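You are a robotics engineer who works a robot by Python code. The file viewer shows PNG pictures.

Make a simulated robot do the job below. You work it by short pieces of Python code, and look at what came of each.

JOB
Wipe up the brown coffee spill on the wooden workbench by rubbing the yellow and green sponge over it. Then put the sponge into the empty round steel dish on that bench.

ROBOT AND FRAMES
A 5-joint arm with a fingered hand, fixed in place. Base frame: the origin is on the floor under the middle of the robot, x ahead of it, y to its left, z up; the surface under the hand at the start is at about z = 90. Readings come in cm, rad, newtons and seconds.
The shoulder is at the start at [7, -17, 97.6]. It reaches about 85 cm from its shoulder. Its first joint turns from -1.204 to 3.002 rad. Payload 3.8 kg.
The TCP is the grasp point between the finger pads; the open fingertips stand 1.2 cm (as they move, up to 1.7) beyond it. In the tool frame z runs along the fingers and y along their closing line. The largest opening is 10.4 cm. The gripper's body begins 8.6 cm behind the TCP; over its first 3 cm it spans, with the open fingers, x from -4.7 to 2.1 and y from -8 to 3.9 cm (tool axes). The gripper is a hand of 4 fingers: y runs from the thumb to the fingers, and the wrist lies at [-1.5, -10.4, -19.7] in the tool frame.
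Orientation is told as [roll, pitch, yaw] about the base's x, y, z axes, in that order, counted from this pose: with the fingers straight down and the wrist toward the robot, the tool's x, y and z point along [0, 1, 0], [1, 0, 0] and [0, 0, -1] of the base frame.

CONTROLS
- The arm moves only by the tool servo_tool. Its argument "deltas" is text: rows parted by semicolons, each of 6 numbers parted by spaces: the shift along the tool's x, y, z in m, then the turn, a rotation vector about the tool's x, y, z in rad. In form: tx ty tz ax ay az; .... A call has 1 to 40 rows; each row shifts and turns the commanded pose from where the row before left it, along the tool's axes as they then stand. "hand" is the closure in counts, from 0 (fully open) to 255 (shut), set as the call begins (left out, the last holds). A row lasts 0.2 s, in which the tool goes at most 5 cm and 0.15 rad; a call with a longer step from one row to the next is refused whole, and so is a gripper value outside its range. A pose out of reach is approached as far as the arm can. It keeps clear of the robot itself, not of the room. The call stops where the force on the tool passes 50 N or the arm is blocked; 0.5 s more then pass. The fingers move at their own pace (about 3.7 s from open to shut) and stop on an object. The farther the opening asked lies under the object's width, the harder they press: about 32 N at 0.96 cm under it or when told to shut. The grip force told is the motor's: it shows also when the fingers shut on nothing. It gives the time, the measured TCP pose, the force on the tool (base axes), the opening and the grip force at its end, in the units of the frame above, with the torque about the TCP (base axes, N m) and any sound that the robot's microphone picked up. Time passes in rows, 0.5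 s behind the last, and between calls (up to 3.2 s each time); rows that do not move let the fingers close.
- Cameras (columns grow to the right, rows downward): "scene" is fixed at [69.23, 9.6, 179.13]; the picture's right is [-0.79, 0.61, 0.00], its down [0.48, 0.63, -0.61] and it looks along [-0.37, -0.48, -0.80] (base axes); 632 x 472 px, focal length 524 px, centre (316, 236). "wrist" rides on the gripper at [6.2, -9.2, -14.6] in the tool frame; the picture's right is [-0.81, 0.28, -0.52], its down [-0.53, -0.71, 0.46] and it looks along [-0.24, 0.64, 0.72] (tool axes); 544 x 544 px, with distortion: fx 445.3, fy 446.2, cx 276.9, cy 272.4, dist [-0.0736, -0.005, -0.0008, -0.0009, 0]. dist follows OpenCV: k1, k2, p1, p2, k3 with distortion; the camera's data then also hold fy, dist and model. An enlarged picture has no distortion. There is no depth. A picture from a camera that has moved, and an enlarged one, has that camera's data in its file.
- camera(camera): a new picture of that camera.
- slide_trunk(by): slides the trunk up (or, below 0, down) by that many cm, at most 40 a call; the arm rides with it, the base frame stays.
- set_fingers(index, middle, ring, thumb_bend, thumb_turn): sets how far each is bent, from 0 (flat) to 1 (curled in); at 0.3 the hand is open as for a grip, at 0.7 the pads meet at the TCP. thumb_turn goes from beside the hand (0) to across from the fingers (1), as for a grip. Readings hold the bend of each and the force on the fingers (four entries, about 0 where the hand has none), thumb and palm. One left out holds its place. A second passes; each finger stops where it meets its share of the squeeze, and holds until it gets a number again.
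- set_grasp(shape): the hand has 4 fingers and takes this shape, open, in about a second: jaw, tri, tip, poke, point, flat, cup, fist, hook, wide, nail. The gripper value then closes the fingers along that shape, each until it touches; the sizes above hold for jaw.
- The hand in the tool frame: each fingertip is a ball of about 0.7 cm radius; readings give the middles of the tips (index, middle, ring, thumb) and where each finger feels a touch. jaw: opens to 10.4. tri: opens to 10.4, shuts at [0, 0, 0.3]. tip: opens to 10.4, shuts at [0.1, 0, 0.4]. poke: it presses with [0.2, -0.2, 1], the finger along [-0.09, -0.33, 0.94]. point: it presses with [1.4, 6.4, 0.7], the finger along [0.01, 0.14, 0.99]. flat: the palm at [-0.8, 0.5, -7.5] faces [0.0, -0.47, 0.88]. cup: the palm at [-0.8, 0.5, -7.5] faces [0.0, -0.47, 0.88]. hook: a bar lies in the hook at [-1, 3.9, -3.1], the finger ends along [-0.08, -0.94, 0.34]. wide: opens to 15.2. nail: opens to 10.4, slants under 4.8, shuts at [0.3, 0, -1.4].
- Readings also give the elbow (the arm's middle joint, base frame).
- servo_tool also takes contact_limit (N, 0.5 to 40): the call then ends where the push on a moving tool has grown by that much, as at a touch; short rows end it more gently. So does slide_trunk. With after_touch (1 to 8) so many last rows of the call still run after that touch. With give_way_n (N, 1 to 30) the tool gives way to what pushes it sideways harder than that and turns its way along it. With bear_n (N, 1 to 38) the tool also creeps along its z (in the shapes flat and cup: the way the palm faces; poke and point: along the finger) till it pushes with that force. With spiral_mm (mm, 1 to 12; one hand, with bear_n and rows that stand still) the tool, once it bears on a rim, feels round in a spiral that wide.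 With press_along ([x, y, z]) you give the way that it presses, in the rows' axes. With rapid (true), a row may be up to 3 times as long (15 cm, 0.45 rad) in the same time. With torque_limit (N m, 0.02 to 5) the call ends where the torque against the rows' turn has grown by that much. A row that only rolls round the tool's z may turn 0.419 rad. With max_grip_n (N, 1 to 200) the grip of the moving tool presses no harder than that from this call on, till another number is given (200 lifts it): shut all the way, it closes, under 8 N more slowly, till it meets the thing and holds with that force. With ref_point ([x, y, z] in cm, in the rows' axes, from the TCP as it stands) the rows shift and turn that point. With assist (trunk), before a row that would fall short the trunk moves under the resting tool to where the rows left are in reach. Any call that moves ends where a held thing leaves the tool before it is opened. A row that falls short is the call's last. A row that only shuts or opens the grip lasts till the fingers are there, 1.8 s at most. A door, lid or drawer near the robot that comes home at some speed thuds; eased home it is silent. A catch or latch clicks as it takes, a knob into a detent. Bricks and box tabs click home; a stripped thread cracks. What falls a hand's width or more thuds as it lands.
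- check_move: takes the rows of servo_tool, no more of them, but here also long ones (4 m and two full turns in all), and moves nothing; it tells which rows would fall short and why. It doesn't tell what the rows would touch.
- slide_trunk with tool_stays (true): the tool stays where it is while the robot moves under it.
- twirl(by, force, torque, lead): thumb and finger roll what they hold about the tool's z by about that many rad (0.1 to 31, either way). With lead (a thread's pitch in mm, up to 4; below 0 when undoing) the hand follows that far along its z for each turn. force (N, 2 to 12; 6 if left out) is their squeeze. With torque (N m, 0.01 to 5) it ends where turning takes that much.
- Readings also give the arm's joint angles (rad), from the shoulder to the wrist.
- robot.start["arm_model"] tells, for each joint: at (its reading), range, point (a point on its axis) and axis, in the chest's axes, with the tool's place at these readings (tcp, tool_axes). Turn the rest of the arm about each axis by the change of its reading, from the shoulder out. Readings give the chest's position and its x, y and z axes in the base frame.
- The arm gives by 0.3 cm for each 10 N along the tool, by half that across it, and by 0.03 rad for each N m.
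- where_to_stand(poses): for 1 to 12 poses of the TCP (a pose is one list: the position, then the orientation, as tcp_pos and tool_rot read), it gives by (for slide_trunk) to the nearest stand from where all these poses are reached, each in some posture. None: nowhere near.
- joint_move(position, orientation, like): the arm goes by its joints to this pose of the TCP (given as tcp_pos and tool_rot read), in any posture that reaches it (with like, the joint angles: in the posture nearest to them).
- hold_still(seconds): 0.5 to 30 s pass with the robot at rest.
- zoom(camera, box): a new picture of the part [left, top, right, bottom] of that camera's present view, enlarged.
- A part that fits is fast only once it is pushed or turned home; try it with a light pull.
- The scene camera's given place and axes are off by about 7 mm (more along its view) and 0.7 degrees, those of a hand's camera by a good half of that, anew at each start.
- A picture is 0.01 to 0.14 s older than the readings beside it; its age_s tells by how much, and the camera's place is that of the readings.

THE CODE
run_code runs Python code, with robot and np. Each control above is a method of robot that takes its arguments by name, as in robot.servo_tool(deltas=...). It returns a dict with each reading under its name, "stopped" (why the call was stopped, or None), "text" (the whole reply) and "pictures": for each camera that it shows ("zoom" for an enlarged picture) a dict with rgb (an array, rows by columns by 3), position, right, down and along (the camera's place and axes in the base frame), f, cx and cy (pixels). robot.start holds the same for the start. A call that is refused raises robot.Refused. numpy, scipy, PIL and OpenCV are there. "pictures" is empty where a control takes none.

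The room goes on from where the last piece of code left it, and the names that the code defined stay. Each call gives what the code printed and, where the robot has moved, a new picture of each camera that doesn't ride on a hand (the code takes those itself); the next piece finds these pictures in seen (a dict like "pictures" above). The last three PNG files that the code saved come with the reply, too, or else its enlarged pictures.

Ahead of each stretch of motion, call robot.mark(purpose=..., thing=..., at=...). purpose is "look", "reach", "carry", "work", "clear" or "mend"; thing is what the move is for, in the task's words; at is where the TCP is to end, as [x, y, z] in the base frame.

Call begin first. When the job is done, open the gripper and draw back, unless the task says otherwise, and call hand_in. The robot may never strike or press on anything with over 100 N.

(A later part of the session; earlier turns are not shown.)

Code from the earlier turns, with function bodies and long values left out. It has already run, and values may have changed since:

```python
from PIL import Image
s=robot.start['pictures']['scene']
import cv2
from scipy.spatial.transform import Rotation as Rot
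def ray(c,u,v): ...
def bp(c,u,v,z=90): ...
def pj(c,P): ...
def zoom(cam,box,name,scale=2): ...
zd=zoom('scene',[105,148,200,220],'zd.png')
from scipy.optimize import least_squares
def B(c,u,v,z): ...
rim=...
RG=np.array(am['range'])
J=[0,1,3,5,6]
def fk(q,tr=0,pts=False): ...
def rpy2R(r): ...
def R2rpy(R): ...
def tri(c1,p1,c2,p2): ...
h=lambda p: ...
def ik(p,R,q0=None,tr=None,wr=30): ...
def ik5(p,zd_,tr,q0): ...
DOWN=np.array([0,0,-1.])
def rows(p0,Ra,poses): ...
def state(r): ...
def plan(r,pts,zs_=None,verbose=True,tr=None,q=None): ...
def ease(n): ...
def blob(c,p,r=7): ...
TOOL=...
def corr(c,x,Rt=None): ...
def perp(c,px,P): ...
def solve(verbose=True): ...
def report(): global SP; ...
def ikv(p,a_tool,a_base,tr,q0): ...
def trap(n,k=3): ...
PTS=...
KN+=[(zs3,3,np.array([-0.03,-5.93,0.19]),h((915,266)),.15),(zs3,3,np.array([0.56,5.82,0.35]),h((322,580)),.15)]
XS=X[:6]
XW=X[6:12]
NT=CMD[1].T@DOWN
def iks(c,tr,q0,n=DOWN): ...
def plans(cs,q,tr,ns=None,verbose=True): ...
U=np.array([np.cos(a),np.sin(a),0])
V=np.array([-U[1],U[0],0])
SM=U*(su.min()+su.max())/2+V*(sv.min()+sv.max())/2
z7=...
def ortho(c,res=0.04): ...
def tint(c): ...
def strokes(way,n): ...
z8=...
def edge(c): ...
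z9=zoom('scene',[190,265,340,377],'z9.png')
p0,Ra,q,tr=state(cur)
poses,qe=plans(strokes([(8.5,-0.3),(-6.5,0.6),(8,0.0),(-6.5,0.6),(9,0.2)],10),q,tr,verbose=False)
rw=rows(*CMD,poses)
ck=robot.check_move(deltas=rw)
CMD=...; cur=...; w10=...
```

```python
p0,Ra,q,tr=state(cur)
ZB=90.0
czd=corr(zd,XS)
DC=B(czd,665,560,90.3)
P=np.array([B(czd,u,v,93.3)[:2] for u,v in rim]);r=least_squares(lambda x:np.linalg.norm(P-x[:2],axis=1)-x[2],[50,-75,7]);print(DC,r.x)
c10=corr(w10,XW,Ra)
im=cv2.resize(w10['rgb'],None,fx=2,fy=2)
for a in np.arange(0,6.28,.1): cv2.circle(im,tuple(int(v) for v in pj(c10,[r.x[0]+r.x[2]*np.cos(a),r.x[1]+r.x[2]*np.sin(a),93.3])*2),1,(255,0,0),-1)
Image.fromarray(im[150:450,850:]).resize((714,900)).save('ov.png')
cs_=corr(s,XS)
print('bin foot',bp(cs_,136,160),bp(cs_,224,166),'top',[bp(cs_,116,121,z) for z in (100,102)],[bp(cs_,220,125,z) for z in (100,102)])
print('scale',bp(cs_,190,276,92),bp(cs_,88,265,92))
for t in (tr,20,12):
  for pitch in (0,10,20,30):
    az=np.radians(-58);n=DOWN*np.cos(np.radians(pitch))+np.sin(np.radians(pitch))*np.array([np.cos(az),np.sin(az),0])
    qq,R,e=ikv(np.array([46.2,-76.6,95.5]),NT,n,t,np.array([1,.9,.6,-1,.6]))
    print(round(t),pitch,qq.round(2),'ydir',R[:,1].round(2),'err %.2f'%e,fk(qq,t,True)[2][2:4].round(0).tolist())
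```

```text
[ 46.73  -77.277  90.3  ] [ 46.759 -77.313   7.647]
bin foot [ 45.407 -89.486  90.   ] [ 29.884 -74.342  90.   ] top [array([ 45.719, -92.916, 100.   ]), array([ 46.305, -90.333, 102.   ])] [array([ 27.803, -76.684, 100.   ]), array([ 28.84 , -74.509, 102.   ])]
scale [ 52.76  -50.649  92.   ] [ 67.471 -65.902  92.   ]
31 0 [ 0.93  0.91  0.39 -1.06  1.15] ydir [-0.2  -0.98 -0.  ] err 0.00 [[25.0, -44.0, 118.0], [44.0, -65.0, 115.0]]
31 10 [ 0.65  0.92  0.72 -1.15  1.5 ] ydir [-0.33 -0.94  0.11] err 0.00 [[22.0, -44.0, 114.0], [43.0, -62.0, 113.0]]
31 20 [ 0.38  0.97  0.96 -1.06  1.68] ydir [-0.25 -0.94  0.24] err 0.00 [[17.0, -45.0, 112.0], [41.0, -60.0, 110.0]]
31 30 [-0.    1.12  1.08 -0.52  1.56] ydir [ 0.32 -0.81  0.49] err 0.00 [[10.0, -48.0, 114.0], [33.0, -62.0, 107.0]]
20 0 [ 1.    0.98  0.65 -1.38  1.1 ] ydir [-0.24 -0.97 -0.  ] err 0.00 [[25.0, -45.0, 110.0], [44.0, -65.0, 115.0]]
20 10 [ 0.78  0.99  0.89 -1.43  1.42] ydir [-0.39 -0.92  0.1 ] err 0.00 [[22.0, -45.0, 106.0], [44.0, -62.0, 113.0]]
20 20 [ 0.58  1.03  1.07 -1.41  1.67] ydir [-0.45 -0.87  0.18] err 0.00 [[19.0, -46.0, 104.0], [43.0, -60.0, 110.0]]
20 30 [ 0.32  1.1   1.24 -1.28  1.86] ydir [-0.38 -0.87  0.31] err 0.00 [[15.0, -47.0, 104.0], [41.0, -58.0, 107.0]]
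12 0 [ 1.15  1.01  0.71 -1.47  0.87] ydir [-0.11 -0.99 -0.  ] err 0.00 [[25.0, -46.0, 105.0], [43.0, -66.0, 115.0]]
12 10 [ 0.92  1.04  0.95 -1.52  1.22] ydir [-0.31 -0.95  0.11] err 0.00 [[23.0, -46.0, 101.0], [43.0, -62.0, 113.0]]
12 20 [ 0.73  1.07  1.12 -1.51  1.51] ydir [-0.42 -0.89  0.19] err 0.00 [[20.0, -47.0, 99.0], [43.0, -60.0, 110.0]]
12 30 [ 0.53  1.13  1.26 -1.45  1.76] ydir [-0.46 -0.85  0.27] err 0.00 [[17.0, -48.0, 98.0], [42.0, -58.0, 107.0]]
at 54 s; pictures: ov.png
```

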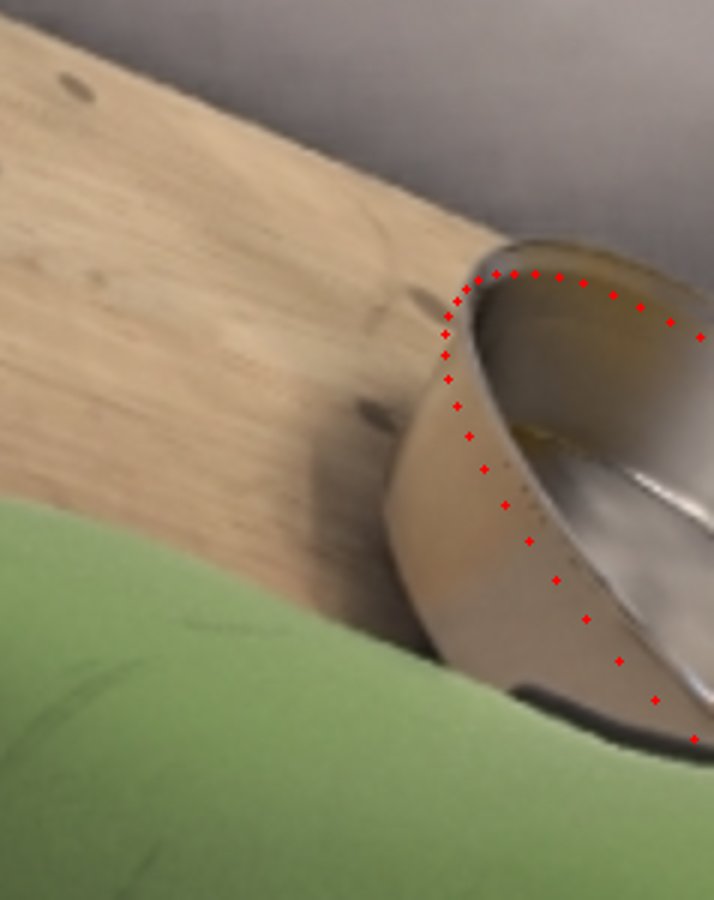

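```python
p0,Ra,q,tr=state(cur)
CMD=(np.array([CMD[0][0],CMD[0][1],92.9]),CMD[1])
E=np.array([47.6,-77.0,101.5])
def bez(P,t):
    P=[np.array(p,float) for p in P]
    while len(P)>1: P=[a+(b-a)*t for a,b in zip(P[:-1],P[1:])]
    return P[0]
def along(P,ts):
    d=np.array([bez(P,t) for t in np.linspace(0,1,400)]);L=np.r_[0,np.cumsum(np.linalg.norm(np.diff(d,axis=0),axis=1))]
    return [np.array([np.interp(t*L[-1],L,d[:,k]) for k in range(3)]) for t in ts]
ts=trap(17,4)
pts=along([CMD[0],CMD[0]+[0,0,11],[49,-44,104],[47.6,-66,104],E],ts)
def nvec(pitch,az):
    az=np.radians(az);return DOWN*np.cos(np.radians(pitch))+np.sin(np.radians(pitch))*np.array([np.cos(az),np.sin(az),0])
poses=[]
for t,p in zip(ts,pts):
    q,R,e=ikv(p,NT,nvec(10*min(1,t*2.5),-105),tr,q);poses.append((p,R));print(p.round(1),np.degrees(R2rpy(R)).round(1),q.round(2),round(e,2),fk(q,tr,True)[2][2].round(0))
rw=rows(*CMD,poses)
print(max(np.linalg.norm(np.array(r_.split(),float)[3:]) for r_ in rw.split(';')))
ck=robot.check_move(deltas=rw);print(ck['text'])
if ck['text'].startswith('every row'):
    robot.mark(purpose='carry',thing='sponge into the round steel dish',at=[47.6,-77.0,94.5])
    cur=robot.servo_tool(deltas=rw);CMD=poses[-1];print(cur['text']);print(CMD[0],R2rpy(CMD[1]))
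    w11=robot.camera(camera='wrist')['pictures']['wrist'];st11=cur
    Image.fromarray(w11['rgb']).resize((1088,1088),Image.LANCZOS).save('w11.png')
    z11=zoom('scene',[85,110,225,220],'z11.png')
    z11b=zoom('scene',[190,265,340,377],'z11b.png');print(edge(z11b))
```

```text
[ 53.1 -39.1  93.6] [  9.4  -0.3 -63.9] [ 0.29  0.51  1.82 -1.68  1.13] 0.0 [ 18. -34. 101.]
[ 53.  -39.1  95.1] [  8.9  -0.9 -63.5] [ 0.31  0.52  1.85 -1.72  1.11] 0.0 [ 19. -34. 102.]
[ 52.8 -39.5  97.3] [  8.1  -1.9 -63.7] [ 0.34  0.54  1.88 -1.78  1.09] 0.0 [ 19. -35. 102.]
[ 52.2 -40.9  99.8] [  7.1  -3.2 -65.7] [ 0.38  0.58  1.91 -1.86  1.09] 0.0 [ 20. -36. 103.]
[ 51.3 -43.5 101.7] [  6.2  -4.9 -69.9] [ 0.4   0.64  1.91 -1.91  1.12] 0.0 [ 20. -37. 105.]
[ 50.5 -46.6 102.6] [  5.7  -6.8 -74.5] [ 0.4   0.7   1.87 -1.91  1.17] 0.0 [ 20. -39. 106.]
[ 49.9 -49.8 103.1] [  5.4  -8.7 -78.6] [ 0.4   0.76  1.83 -1.9   1.21] 0.0 [ 19. -40. 107.]
[ 49.3 -53.1 103.3] [  6.3  -9.4 -85. ] [ 0.41  0.8   1.75 -1.88  1.28] 0.0 [ 19. -41. 108.]
[ 48.9 -56.4 103.4] [  7.3  -9.7 -91.1] [ 0.43  0.84  1.65 -1.86  1.34] 0.0 [ 19. -42. 109.]
[ 48.5 -59.7 103.3] [  8.1  -9.9 -95.9] [ 0.46  0.87  1.55 -1.81  1.38] 0.0 [ 19. -43. 110.]
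[ 48.2 -63.  103.2] [  8.7 -10.  -99.3] [ 0.49  0.89  1.43 -1.75  1.4 ] 0.0 [ 20. -43. 111.]
[ 48.  -66.4 103. ] [   9.  -10. -101.] [ 0.53  0.91  1.3  -1.66  1.38] 0.0 [ 20. -44. 112.]
[ 47.8 -69.7 102.6] [   9.  -10. -101.] [ 0.58  0.93  1.16 -1.55  1.34] 0.0 [ 21. -44. 113.]
[ 47.7 -72.6 102.3] [  8.7 -10.  -99.5] [ 0.64  0.94  1.02 -1.43  1.27] 0.0 [ 21. -44. 114.]
[ 47.6 -74.8 101.9] [  8.4  -9.9 -97.3] [ 0.69  0.94  0.9  -1.32  1.2 ] 0.0 [ 22. -45. 115.]
[ 47.6 -76.3 101.7] [  8.   -9.9 -95.1] [ 0.74  0.95  0.8  -1.24  1.14] 0.0 [ 23. -45. 116.]
[ 47.6 -77.  101.5] [  7.8  -9.8 -93.8] [ 0.77  0.95  0.75 -1.19  1.1 ] 0.0 [ 23. -45. 116.]
0.1113037465676695
every row is in reach
fingertips at the last pose, as now bent (base frame): [[48.1, -76.4, 101.4], [46.6, -76.3, 101.1], [45.0, -76.1, 101.3], [48.3, -74.7, 100.9]]
clock: 58.2
tcp_pos: [47.66, -76.76, 101.38]
tool_rot: [0.134, -0.17, -1.642]
force: [0.1, -0.8, -1.6]
moment: [0.0, -0.03, -0.04]
finger_gap: 0.11
grasp_force: 16.0
shape: jaw
bend: [0.72, 0.72, 0.73, 0.58, 0.99]
finger forces: [0.0, 0.1, 0.0, 0.1, 0.1, 0.0]
fingertips: [[0.47, -0.4, 0.16], [-1.13, -0.35, 0.28], [-2.7, -0.38, -0.05], [0.23, -2.11, 0.19]]
joint angles: [0.764, 0.946, 0.0, 0.754, 0.0, -1.197, 1.101]
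elbow: [22.92, -44.4, 116.54]
joints allow a turn about the tool's z of: [0.0, 0.0]
trunk travel left (down, up): [-73.8, 20.2]
chest position: [0.05, -0.05, 128.55]
chest axes: [[1.0, 0.0, -0.0001], [0.0, 1.0, 0.0003], [0.0001, -0.0003, 1.0]]
[ 47.6 -77.  101.5] [ 0.135 -0.171 -1.638]
0.0202
at 58 s; pictures: scene, w11.png, z11.png, z11b.png
```

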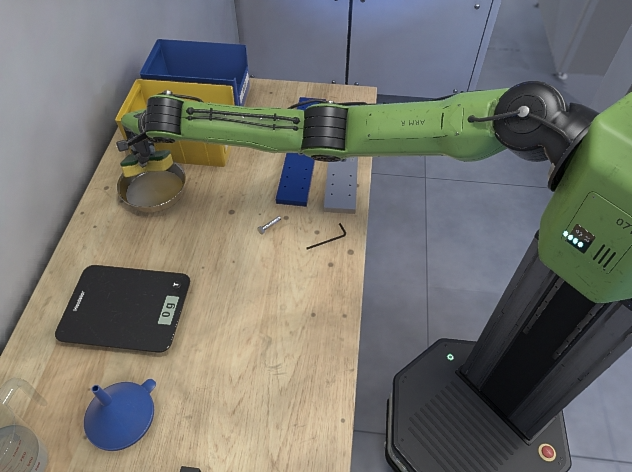

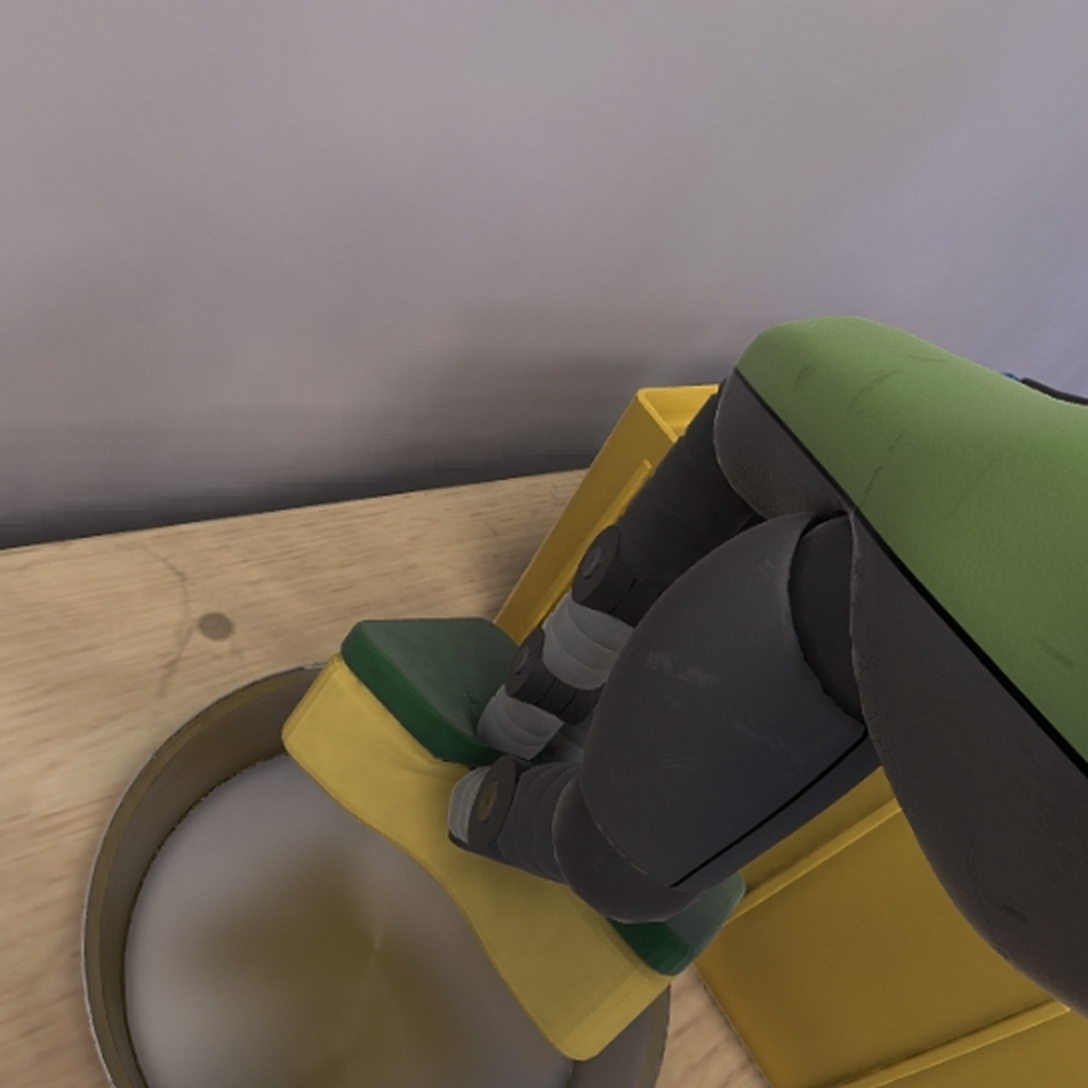

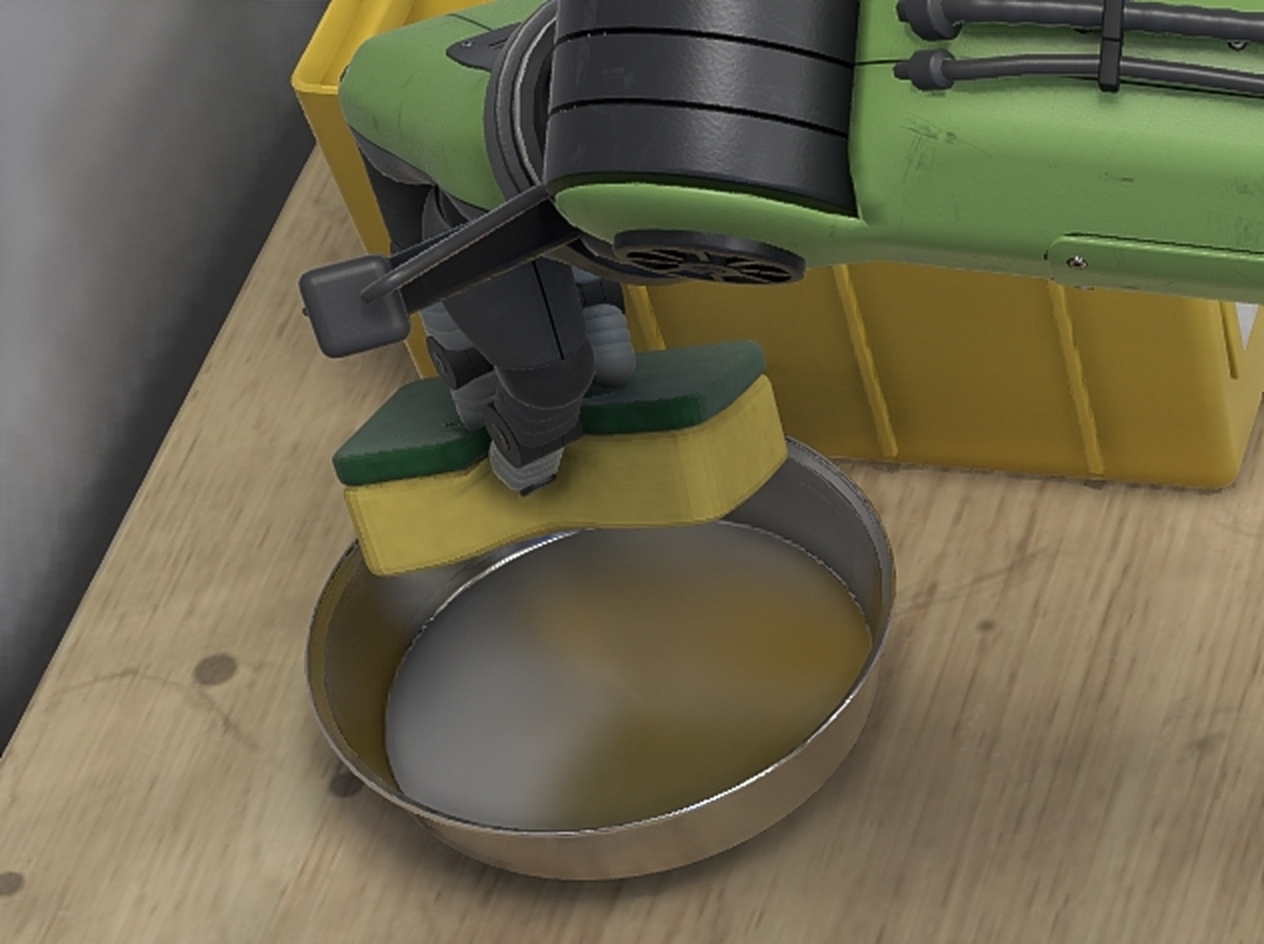

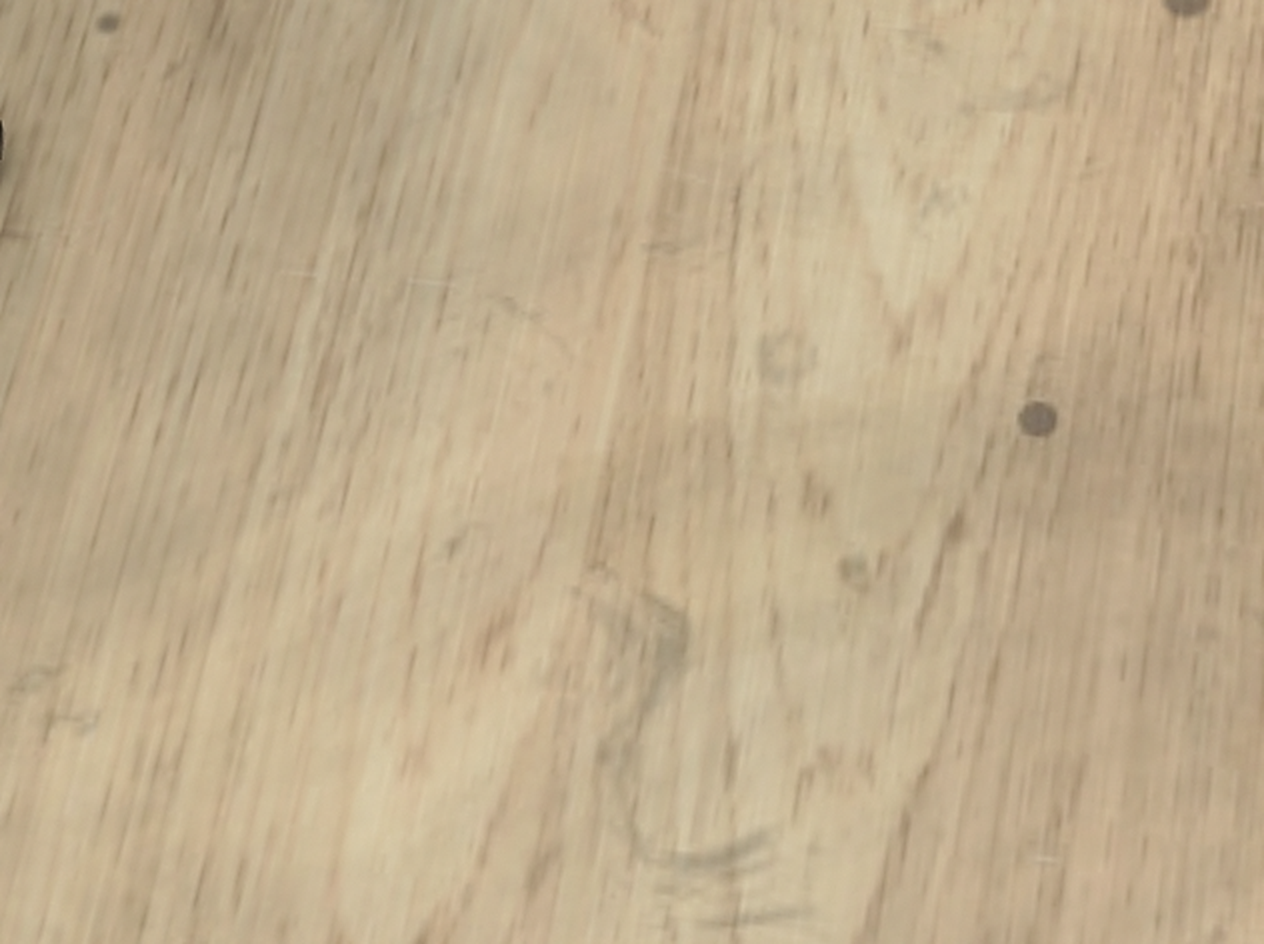

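```python
p0,Ra,q,tr=state(cur)
TOOL[11]=(p0,Ra)
PTS+=[(True,[(z11,None,h((215,669))),(w11,11,h((216,627)))]),(False,[(zd,None,h((665,560))),(w11,11,h((375,953)))])]
KN+=[(z11,11,np.array([0.23,-2.11,0.19]),h((525,460)),.25)]
X=solve();XS=X[:6];XW=X[6:12];DC=X[-3:];print('dish',DC)
cw=corr(w11,XW,Ra);cz=corr(z11,XS)
Cn={}
for n,a,b in (('topL',(337,460),(360,622)),('botL',(378,573),(284,742)),('topR',(700,398),(685,945)),('botR',(708,521),(578,1058)),('farR',(755,343),(745,880)),('bin',(292,84),(639,390))):
    A_,B_=tri(cz,h(a),cw,h(b));Cn[n]=B_;print(n,A_,B_,np.linalg.norm(A_-B_).round(2))
ex=(Cn['topR']+Cn['botR']-Cn['topL']-Cn['botL']);ex/=np.linalg.norm(ex)
ez=(Cn['topR']-Cn['botR']+Cn['topL']-Cn['botL']);print(np.linalg.norm(ez)/2);ez-=ex*(ez@ex);ez/=np.linalg.norm(ez)
ey=np.cross(ez,ex);ey*=-np.sign(ey[1])
Cs=(Cn['topR']+Cn['botR']+Cn['topL']+Cn['botL'])/4+3.0*ey;print(ex,ey,ez,Cs,'lowest',min((Cs+a*4.5*ex+3.2*ey-1.5*ez)[2] for a in(-1,1)))
for z in (93.3,93.6,93.9):
    P=np.array([B(cw,u,v,z)[:2] for u,v in((325,663),(230,692),(150,760),(100,850),(82,950),(112,1085),(668,1000),(656,1085))]);r=least_squares(lambda x:np.linalg.norm(P-x[:2],axis=1)-x[2],[50,-75,7]);print(z,r.x)
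print('bin foot',B(cw,700,980,90),B(cw,768,1085,90))
```

```text
scene [-0.45  -0.281  0.283  0.104 -0.034 -1.125] wrist [-0.088  0.309 -0.044 -0.377 -0.377  0.284] bench 89.88978731457485 0.23693669657453037 [ 3.637  0.469  0.06  -0.218] max res 1.6066240829259988
dish [ 47.348 -75.749  91.171]
topL [ 51.616 -78.019 100.673] [ 51.693 -78.066 100.709] 0.1
botL [ 52.112 -76.166  98.517] [ 52.059 -76.145  98.505] 0.06
topR [ 43.825 -73.614 101.392] [ 43.956 -73.534 101.265] 0.2
botR [ 45.186 -71.581  99.582] [ 45.103 -71.606  99.632] 0.1
farR [ 41.066 -76.803  99.24 ] [ 41.081 -76.786  99.217] 0.03
bin [ 46.762 -89.488 102.336] [ 46.746 -89.484 102.334] 0.02
2.8202036138396323
[-0.847  0.523  0.097] [-0.423 -0.551 -0.72 ] [-0.323 -0.65   0.688] [ 46.935 -76.491  97.869] lowest 94.09852225768584
93.3 [ 47.165 -76.139   7.743]
93.6 [ 47.24  -75.995   7.636]
93.9 [ 47.315 -75.852   7.529]
bin foot [ 36.276 -78.864  90.   ] [ 33.602 -76.211  90.   ]
at 58 s; pictures: none, as the robot has not moved
```

```python
DC=np.array([47.2,-76.1,90.3])
Ct=Ra.T@(Cs-p0);ext,eyt,ezt=Ra.T@ex,Ra.T@ey,Ra.T@ez
nb=np.array([.70,.714,0]);pb=Cn['bin']
def sp(qq):
    p,R=fk(qq,tr);c=p+R@Ct
    bot=np.array([c+R@(a*4.5*ext+b*3.1*eyt-1.5*ezt) for a in(-1,1) for b in(-1,1)])
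    far=(bot[1]+bot[3])/2;d=np.cross([0,0,1],R@ext);d/=np.linalg.norm(d);d*=np.sign(d@(R@eyt))
    return p,R,c,bot,far-2.9*d
sol={}
for wq in (3,1.2,.7,.4,.2):
    def f(x):
        p,R,c,bot,land=sp(x)
        return np.r_[5*(land-DC)[:2],5*(bot[:,2].min()-90.15),(R@ezt)[:2],wq*Rot.from_matrix(R@Ra.T).as_rotvec()]
    r=least_squares(f,q,bounds=(RG[J,0]+[0,0,.3,0,0],RG[J,1]));p,R,c,bot,land=sp(r.x);sol[wq]=r.x
    print(wq,r.x.round(2),'tcp',p.round(1),np.degrees(R2rpy(R)).round(0),'tilt',np.degrees(np.arccos((R@ezt)[2])).round(0),bot[:,2].round(1),'wrist',fk(r.x,tr,True)[2][3].round(0))
    print('   bin clr',[round((p+R@np.array(k)-pb)@nb,1) for k in([-4.7,4.2,-7],[-3.8,4.5,-3],[-3.5,3.7,0])],'thumb',(p+R@[0,-3.8,.3]).round(1),(p+R@[0,-5.5,-5]).round(1),'cam',(p+R@[6.2,-9.2,-14.6]).round(0))
```

```text
3 [ 0.7   0.93  0.68 -1.03  1.15] tcp [ 47.1 -77.9  97.2] [  9. -12. -92.] tilt 45.0 [94.5 90.2 95.1 90.7] wrist [ 43. -64. 114.]
   bin clr [np.float64(2.6), np.float64(2.8), np.float64(3.5)] thumb [ 47.3 -74.2  96.1] [ 46.6 -71.4 100.9] cam [ 51. -66. 110.]
1.2 [ 0.5   0.95  0.88 -1.    1.2 ] tcp [ 47.4 -77.1  96.9] [  8. -18. -85.] tilt 39.0 [94.  90.2 94.2 90.4] wrist [ 42. -61. 112.]
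   bin clr [np.float64(3.8), np.float64(3.9), np.float64(4.3)] thumb [ 47.2 -73.5  95.4] [ 46.2 -70.3  99.8] cam [ 51. -63. 108.]
0.7 [ 0.32  0.99  1.02 -0.87  1.16] tcp [ 47.9 -76.1  96.6] [  2. -25. -71.] tilt 30.0 [93.3 90.2 93.7 90.5] wrist [ 40. -60. 110.]
   bin clr [np.float64(5.5), np.float64(5.6), np.float64(5.7)] thumb [ 46.9 -73.   94.7] [ 45.4 -69.4  98.7] cam [ 48. -60. 106.]
0.4 [ 0.12  1.06  1.12 -0.65  1.12] tcp [ 48.1 -75.   96.3] [ -6. -30. -52.] tilt 23.0 [92.5 90.2 93.3 91. ] wrist [ 37. -60. 108.]
   bin clr [np.float64(7.3), np.float64(7.5), np.float64(7.4)] thumb [ 46.2 -72.6  94.1] [ 44.1 -69.   97.8] cam [ 45. -59. 104.]
0.2 [-0.05  1.14  1.12 -0.34  1.13] tcp [ 47.8 -74.3  96.1] [-11. -33. -34.] tilt 19.0 [92.  90.2 93.2 91.4] wrist [ 33. -62. 107.]
   bin clr [np.float64(8.2), np.float64(8.8), np.float64(8.7)] thumb [ 45.3 -72.7  93.8] [ 42.4 -69.5  97.2] cam [ 41. -59. 102.]
at 58 s; pictures: none, as the robot has not moved
```

```python
pe,Re=fk(sol[.7],tr)
pe=pe+[0.05,0.25,-0.8]
qe,Re,e=ikv(pe,ezt,Re@ezt,tr,sol[.7]);print(qe,np.degrees(R2rpy(Re)),e)
qs,_,_=ikv(CMD[0],NT,CMD[1]@NT,tr,q)
poses=[]
for t in trap(8,2):
    Rn=fk(qs+(qe-qs)*t,tr)[1];th=min(1,t*1.3);p=CMD[0]+(pe-CMD[0])*np.array([th,th,t])
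    qq,R,e=ikv(p,NT,Rn@NT,tr,qs+(qe-qs)*t);poses.append((p,R));print(p.round(1),np.degrees(R2rpy(R)).round(1),round(e,2))
rw=rows(*CMD,poses)
ck=robot.check_move(deltas=rw);print(ck['text'])
if ck['text'].startswith('every row'):
    robot.mark(purpose='carry',thing='sponge into the round steel dish',at=pe.tolist())
    cur=robot.servo_tool(deltas=rw);CMD=poses[-1];print(cur['text'])
    w12=robot.camera(camera='wrist')['pictures']['wrist']
    Image.fromarray(w12['rgb']).resize((1088,1088),Image.LANCZOS).save('w12.png')
    z12=zoom('scene',[85,115,225,225],'z12.png')
```

```text
[ 0.288  0.991  1.025 -0.829  1.184] [  3.2   -25.55  -70.376] 1.276382839632883e-13
[ 47.6 -76.9 101.1] [  7.7 -11.2 -93.1] 0.0
[ 47.7 -76.7 100.4] [  7.6 -13.8 -91.2] 0.0
[ 47.8 -76.5  99.5] [  7.1 -16.9 -87.9] 0.0
[ 47.8 -76.2  98.6] [  6.4 -19.5 -84.1] 0.0
[ 47.9 -76.   97.7] [  5.4 -21.9 -79.8] 0.0
[ 47.9 -75.8  96.8] [  4.4 -23.8 -75.4] 0.0
[ 47.9 -75.8  96.1] [  3.6 -25.  -72. ] 0.0
[ 47.9 -75.8  95.8] [  3.2 -25.5 -70.4] 0.0
every row is in reach
fingertips at the last pose, as now bent (base frame): [[48.4, -75.2, 95.4], [46.9, -75.9, 95.3], [45.3, -76.3, 95.5], [47.6, -73.9, 94.7]]
clock: 60.2
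tcp_pos: [48.11, -75.7, 95.91]
tool_rot: [0.063, -0.445, -1.232]
force: [0.3, 0.4, 0.6]
moment: [0.0, 0.03, -0.01]
finger_gap: 0.11
grasp_force: 16.0
shape: jaw
bend: [0.72, 0.72, 0.73, 0.58, 0.99]
finger forces: [0.0, 0.0, 0.1, 0.0, 0.0, 0.0]
fingertips: [[0.47, -0.4, 0.16], [-1.13, -0.35, 0.28], [-2.7, -0.38, -0.05], [0.23, -2.11, 0.19]]
joint angles: [0.286, 0.991, 0.0, 1.03, 0.0, -0.833, 1.19]
elbow: [15.28, -45.35, 111.72]
joints allow a turn about the tool's z of: [0.0, 0.0]
trunk travel left (down, up): [-73.8, 20.2]
chest position: [0.02, -0.04, 128.55]
chest axes: [[1.0, 0.0, 0.0002], [0.0, 1.0, 0.0003], [-0.0002, -0.0003, 1.0]]
at 60 s; pictures: scene, w12.png, z12.png
```

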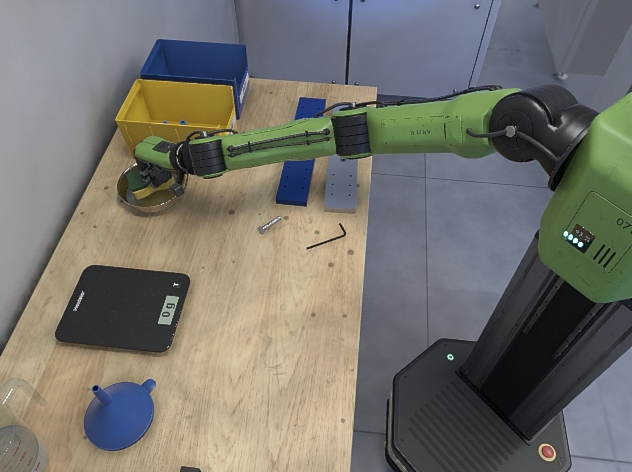

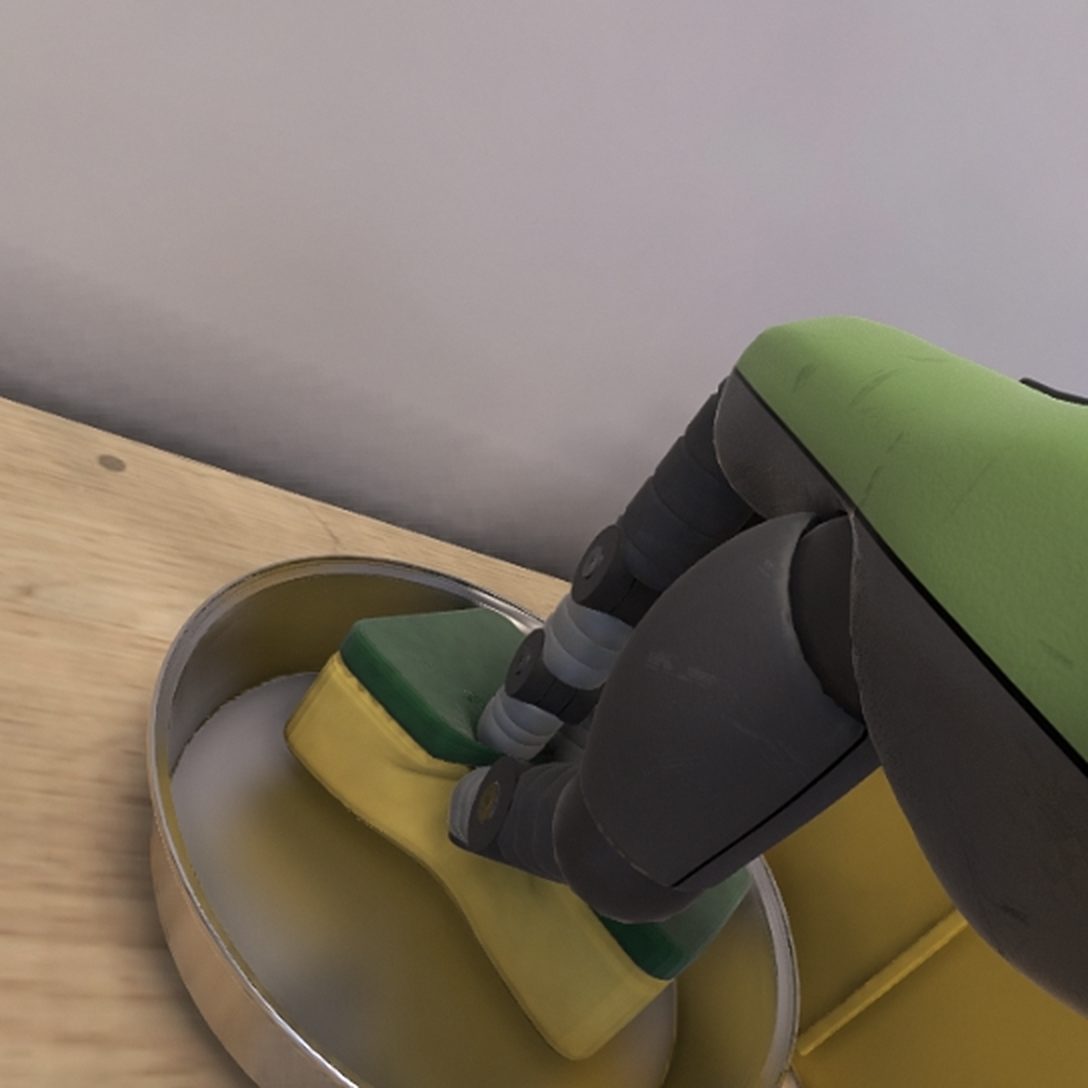

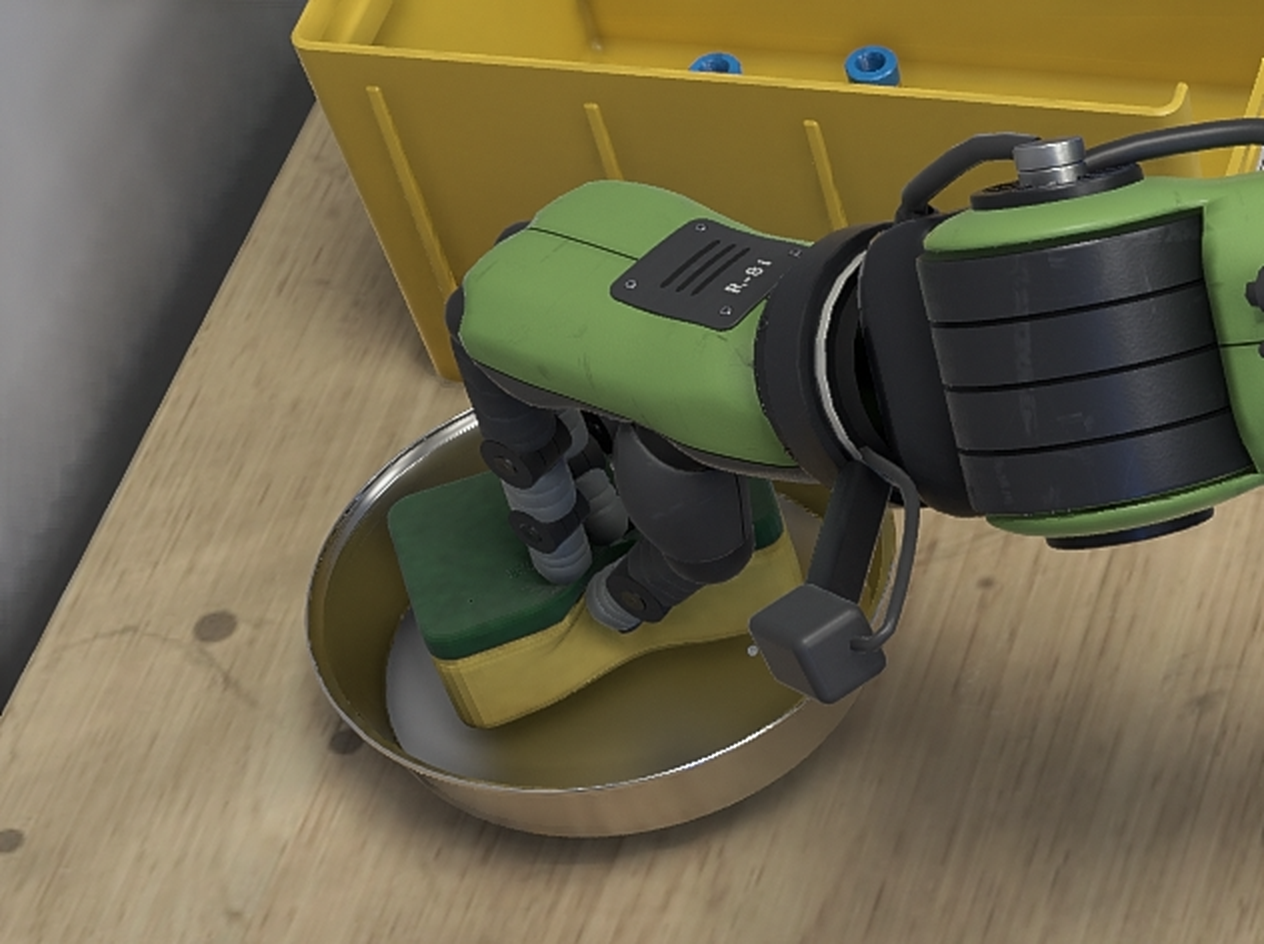

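```python
robot.mark(purpose='clear',thing='sponge in the round steel dish',at=[46.5,-62,109])
cur=robot.servo_tool(deltas='0 0 0 0 0 0',hand=135);print(cur['text'])
w13=robot.camera(camera='wrist')['pictures']['wrist']
Image.fromarray(w13['rgb']).resize((1088,1088),Image.LANCZOS).save('w13.png')
z13=zoom('scene',[85,115,225,225],'z13.png')
```

```text
clock: 61.4
tcp_pos: [48.14, -75.7, 95.87]
tool_rot: [0.061, -0.445, -1.233]
force: [0.3, -0.8, -0.5]
mean force: [0.07, 0.21, 0.17]
moment: [-0.02, 0.0, 0.0]
finger_gap: 4.92
grasp_force: 0.0
shape: jaw
bend: [0.51, 0.51, 0.51, 0.51, 1.0]
finger forces: [0.0, 0.0, 0.1, 0.0, 0.0, 0.1]
fingertips: [[0.66, 3.24, 0.39], [-1.07, 3.16, 0.38], [-2.64, 3.27, 0.08], [0.0, -3.29, 0.31]]
joint angles: [0.288, 0.99, 0.0, 1.028, 0.0, -0.833, 1.19]
elbow: [15.12, -45.28, 111.39]
joints allow a turn about the tool's z of: [0.0, 0.0]
trunk travel left (down, up): [-73.8, 20.2]
chest position: [0.05, -0.05, 128.55]
chest axes: [[1.0, 0.0, -0.0001], [0.0, 1.0, 0.0003], [0.0001, -0.0003, 1.0]]
at 61 s; pictures: scene, w13.png, z13.png
```

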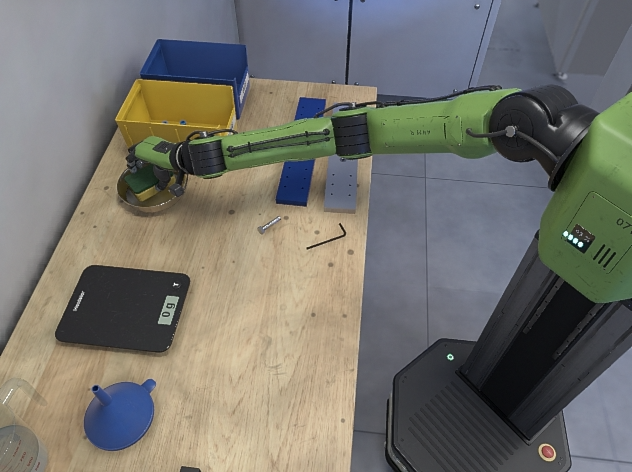

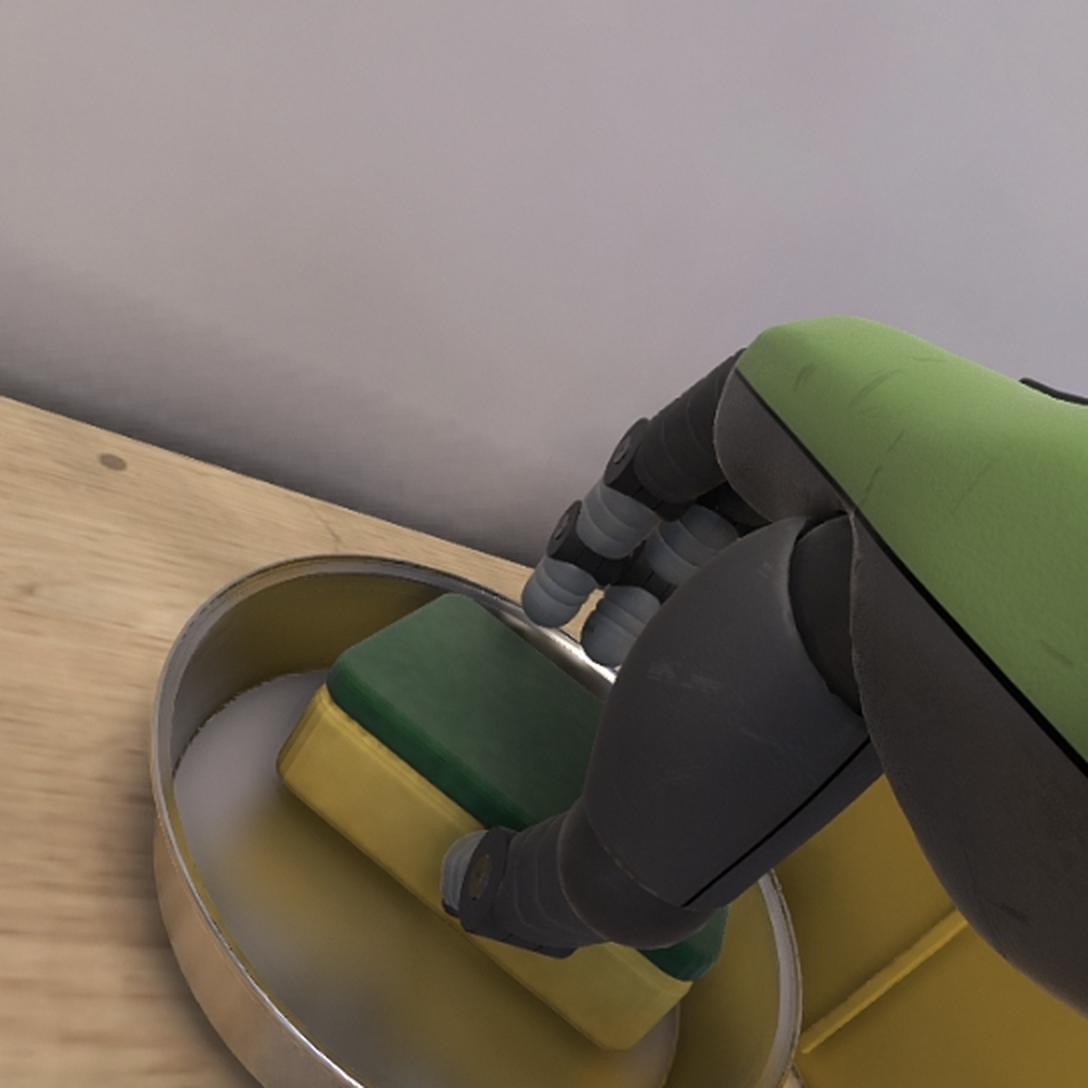

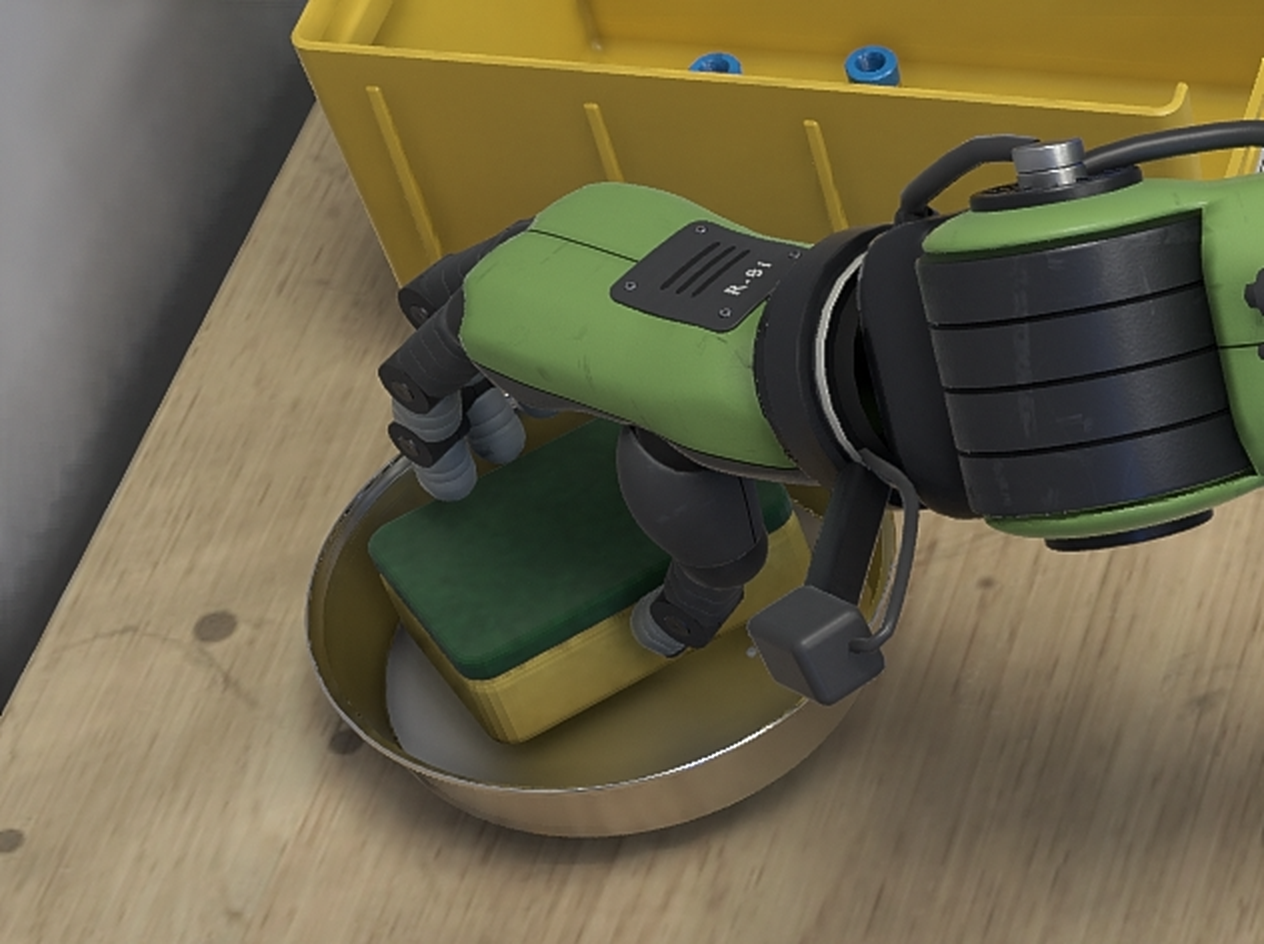

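```python
p0,Ra,q,tr=state(cur)
E=np.array([44,-60,110.])
ts=trap(10,3)
pts=along([CMD[0],CMD[0]+[0,1.2,6],E],ts)
n0=CMD[1]@NT
poses=[CMD]*4
for t,p in zip(ts,pts):
    def f(x):
        pp,RR=fk(x,tr);return np.r_[50*(pp-p),Rot.from_matrix(RR@CMD[1].T).as_rotvec()]
    q=least_squares(f,q,bounds=(RG[J,0]+.1,RG[J,1]-.1)).x;R=fk(q,tr)[1];poses.append((p,R));print(p.round(1),np.degrees(R2rpy(R)).round(1),q.round(2),fk(q,tr,True)[2][2].round(0))
rw=rows(*CMD,poses)
ck=robot.check_move(deltas=rw);print(ck['text'])
if ck['text'].startswith('every row'):
    robot.mark(purpose='clear',thing='sponge in the round steel dish',at=E.tolist())
    cur=robot.servo_tool(deltas=rw,hand=0);CMD=poses[-1];print(cur['text'])
    w14=robot.camera(camera='wrist')['pictures']['wrist']
    Image.fromarray(w14['rgb']).resize((1088,1088),Image.LANCZOS).save('w14.png')
    z14=zoom('scene',[85,125,225,235],'z14.png')
    z15=zoom('scene',[100,200,400,450],'z15.png')
```

```text
[ 47.9 -75.6  96.6] [  3.  -26.  -70.6] [ 0.27  1.    1.06 -0.86  1.2 ] [ 15. -46. 112.]
[ 47.8 -74.9  98.1] [  2.7 -27.  -71. ] [ 0.24  1.03  1.15 -0.93  1.23] [ 14. -46. 112.]
[ 47.5 -73.4 100.2] [  2.2 -28.4 -71.6] [ 0.18  1.07  1.28 -1.04  1.29] [ 13. -47. 113.]
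[ 47.  -71.3 102.3] [  1.6 -29.9 -72.3] [ 0.11  1.12  1.42 -1.16  1.36] [ 12. -48. 114.]
[ 46.4 -69.1 104.1] [  0.9 -31.2 -73. ] [ 0.07  1.16  1.55 -1.29  1.4 ] [ 11. -48. 115.]
[ 45.8 -66.7 105.9] [  0.  -32.  -73.8] [ 0.05  1.18  1.67 -1.42  1.42] [ 10. -48. 116.]
[ 45.1 -64.3 107.5] [ -0.8 -32.4 -74.5] [ 0.05  1.19  1.77 -1.55  1.42] [ 11. -49. 116.]
[ 44.6 -62.2 108.8] [ -1.3 -32.4 -74.9] [ 0.06  1.19  1.86 -1.65  1.4 ] [ 11. -49. 116.]
[ 44.2 -60.7 109.6] [ -1.5 -32.3 -75.1] [ 0.08  1.19  1.91 -1.72  1.39] [ 11. -49. 116.]
[ 44. -60. 110.] [ -1.6 -32.2 -75.1] [ 0.08  1.18  1.94 -1.75  1.38] [ 11. -48. 116.]
every row is in reach
fingertips at the last pose, as now bent (base frame): [[45.3, -62.5, 111.3], [43.6, -62.8, 111.3], [42.1, -63.1, 111.8], [43.3, -57.3, 108.0]]
clock: 65.9
tcp_pos: [44.01, -59.83, 110.1]
tool_rot: [-0.029, -0.566, -1.312]
force: [-0.3, 0.2, 0.2]
moment: [0.01, 0.01, 0.01]
finger_gap: 10.3
grasp_force: 0.0
shape: jaw
bend: [0.31, 0.3, 0.3, 0.3, 0.97]
finger forces: [0.1, 0.0, 0.1, 0.0, 0.0, 0.0]
fingertips: [[0.54, 5.58, 0.28], [-1.08, 5.96, 0.48], [-2.63, 5.91, 0.04], [0.0, -6.0, 0.17]]
joint angles: [0.08, 1.185, 0.0, 1.948, 0.0, -1.756, 1.386]
elbow: [10.98, -48.32, 116.2]
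joints allow a turn about the tool's z of: [0.0, 0.0]
trunk travel left (down, up): [-73.8, 20.2]
chest position: [0.04, -0.05, 128.55]
chest axes: [[1.0, 0.0, 0.0], [0.0, 1.0, 0.0004], [0.0, -0.0004, 1.0]]
at 66 s; pictures: scene, w14.png, z14.png, z15.png
```

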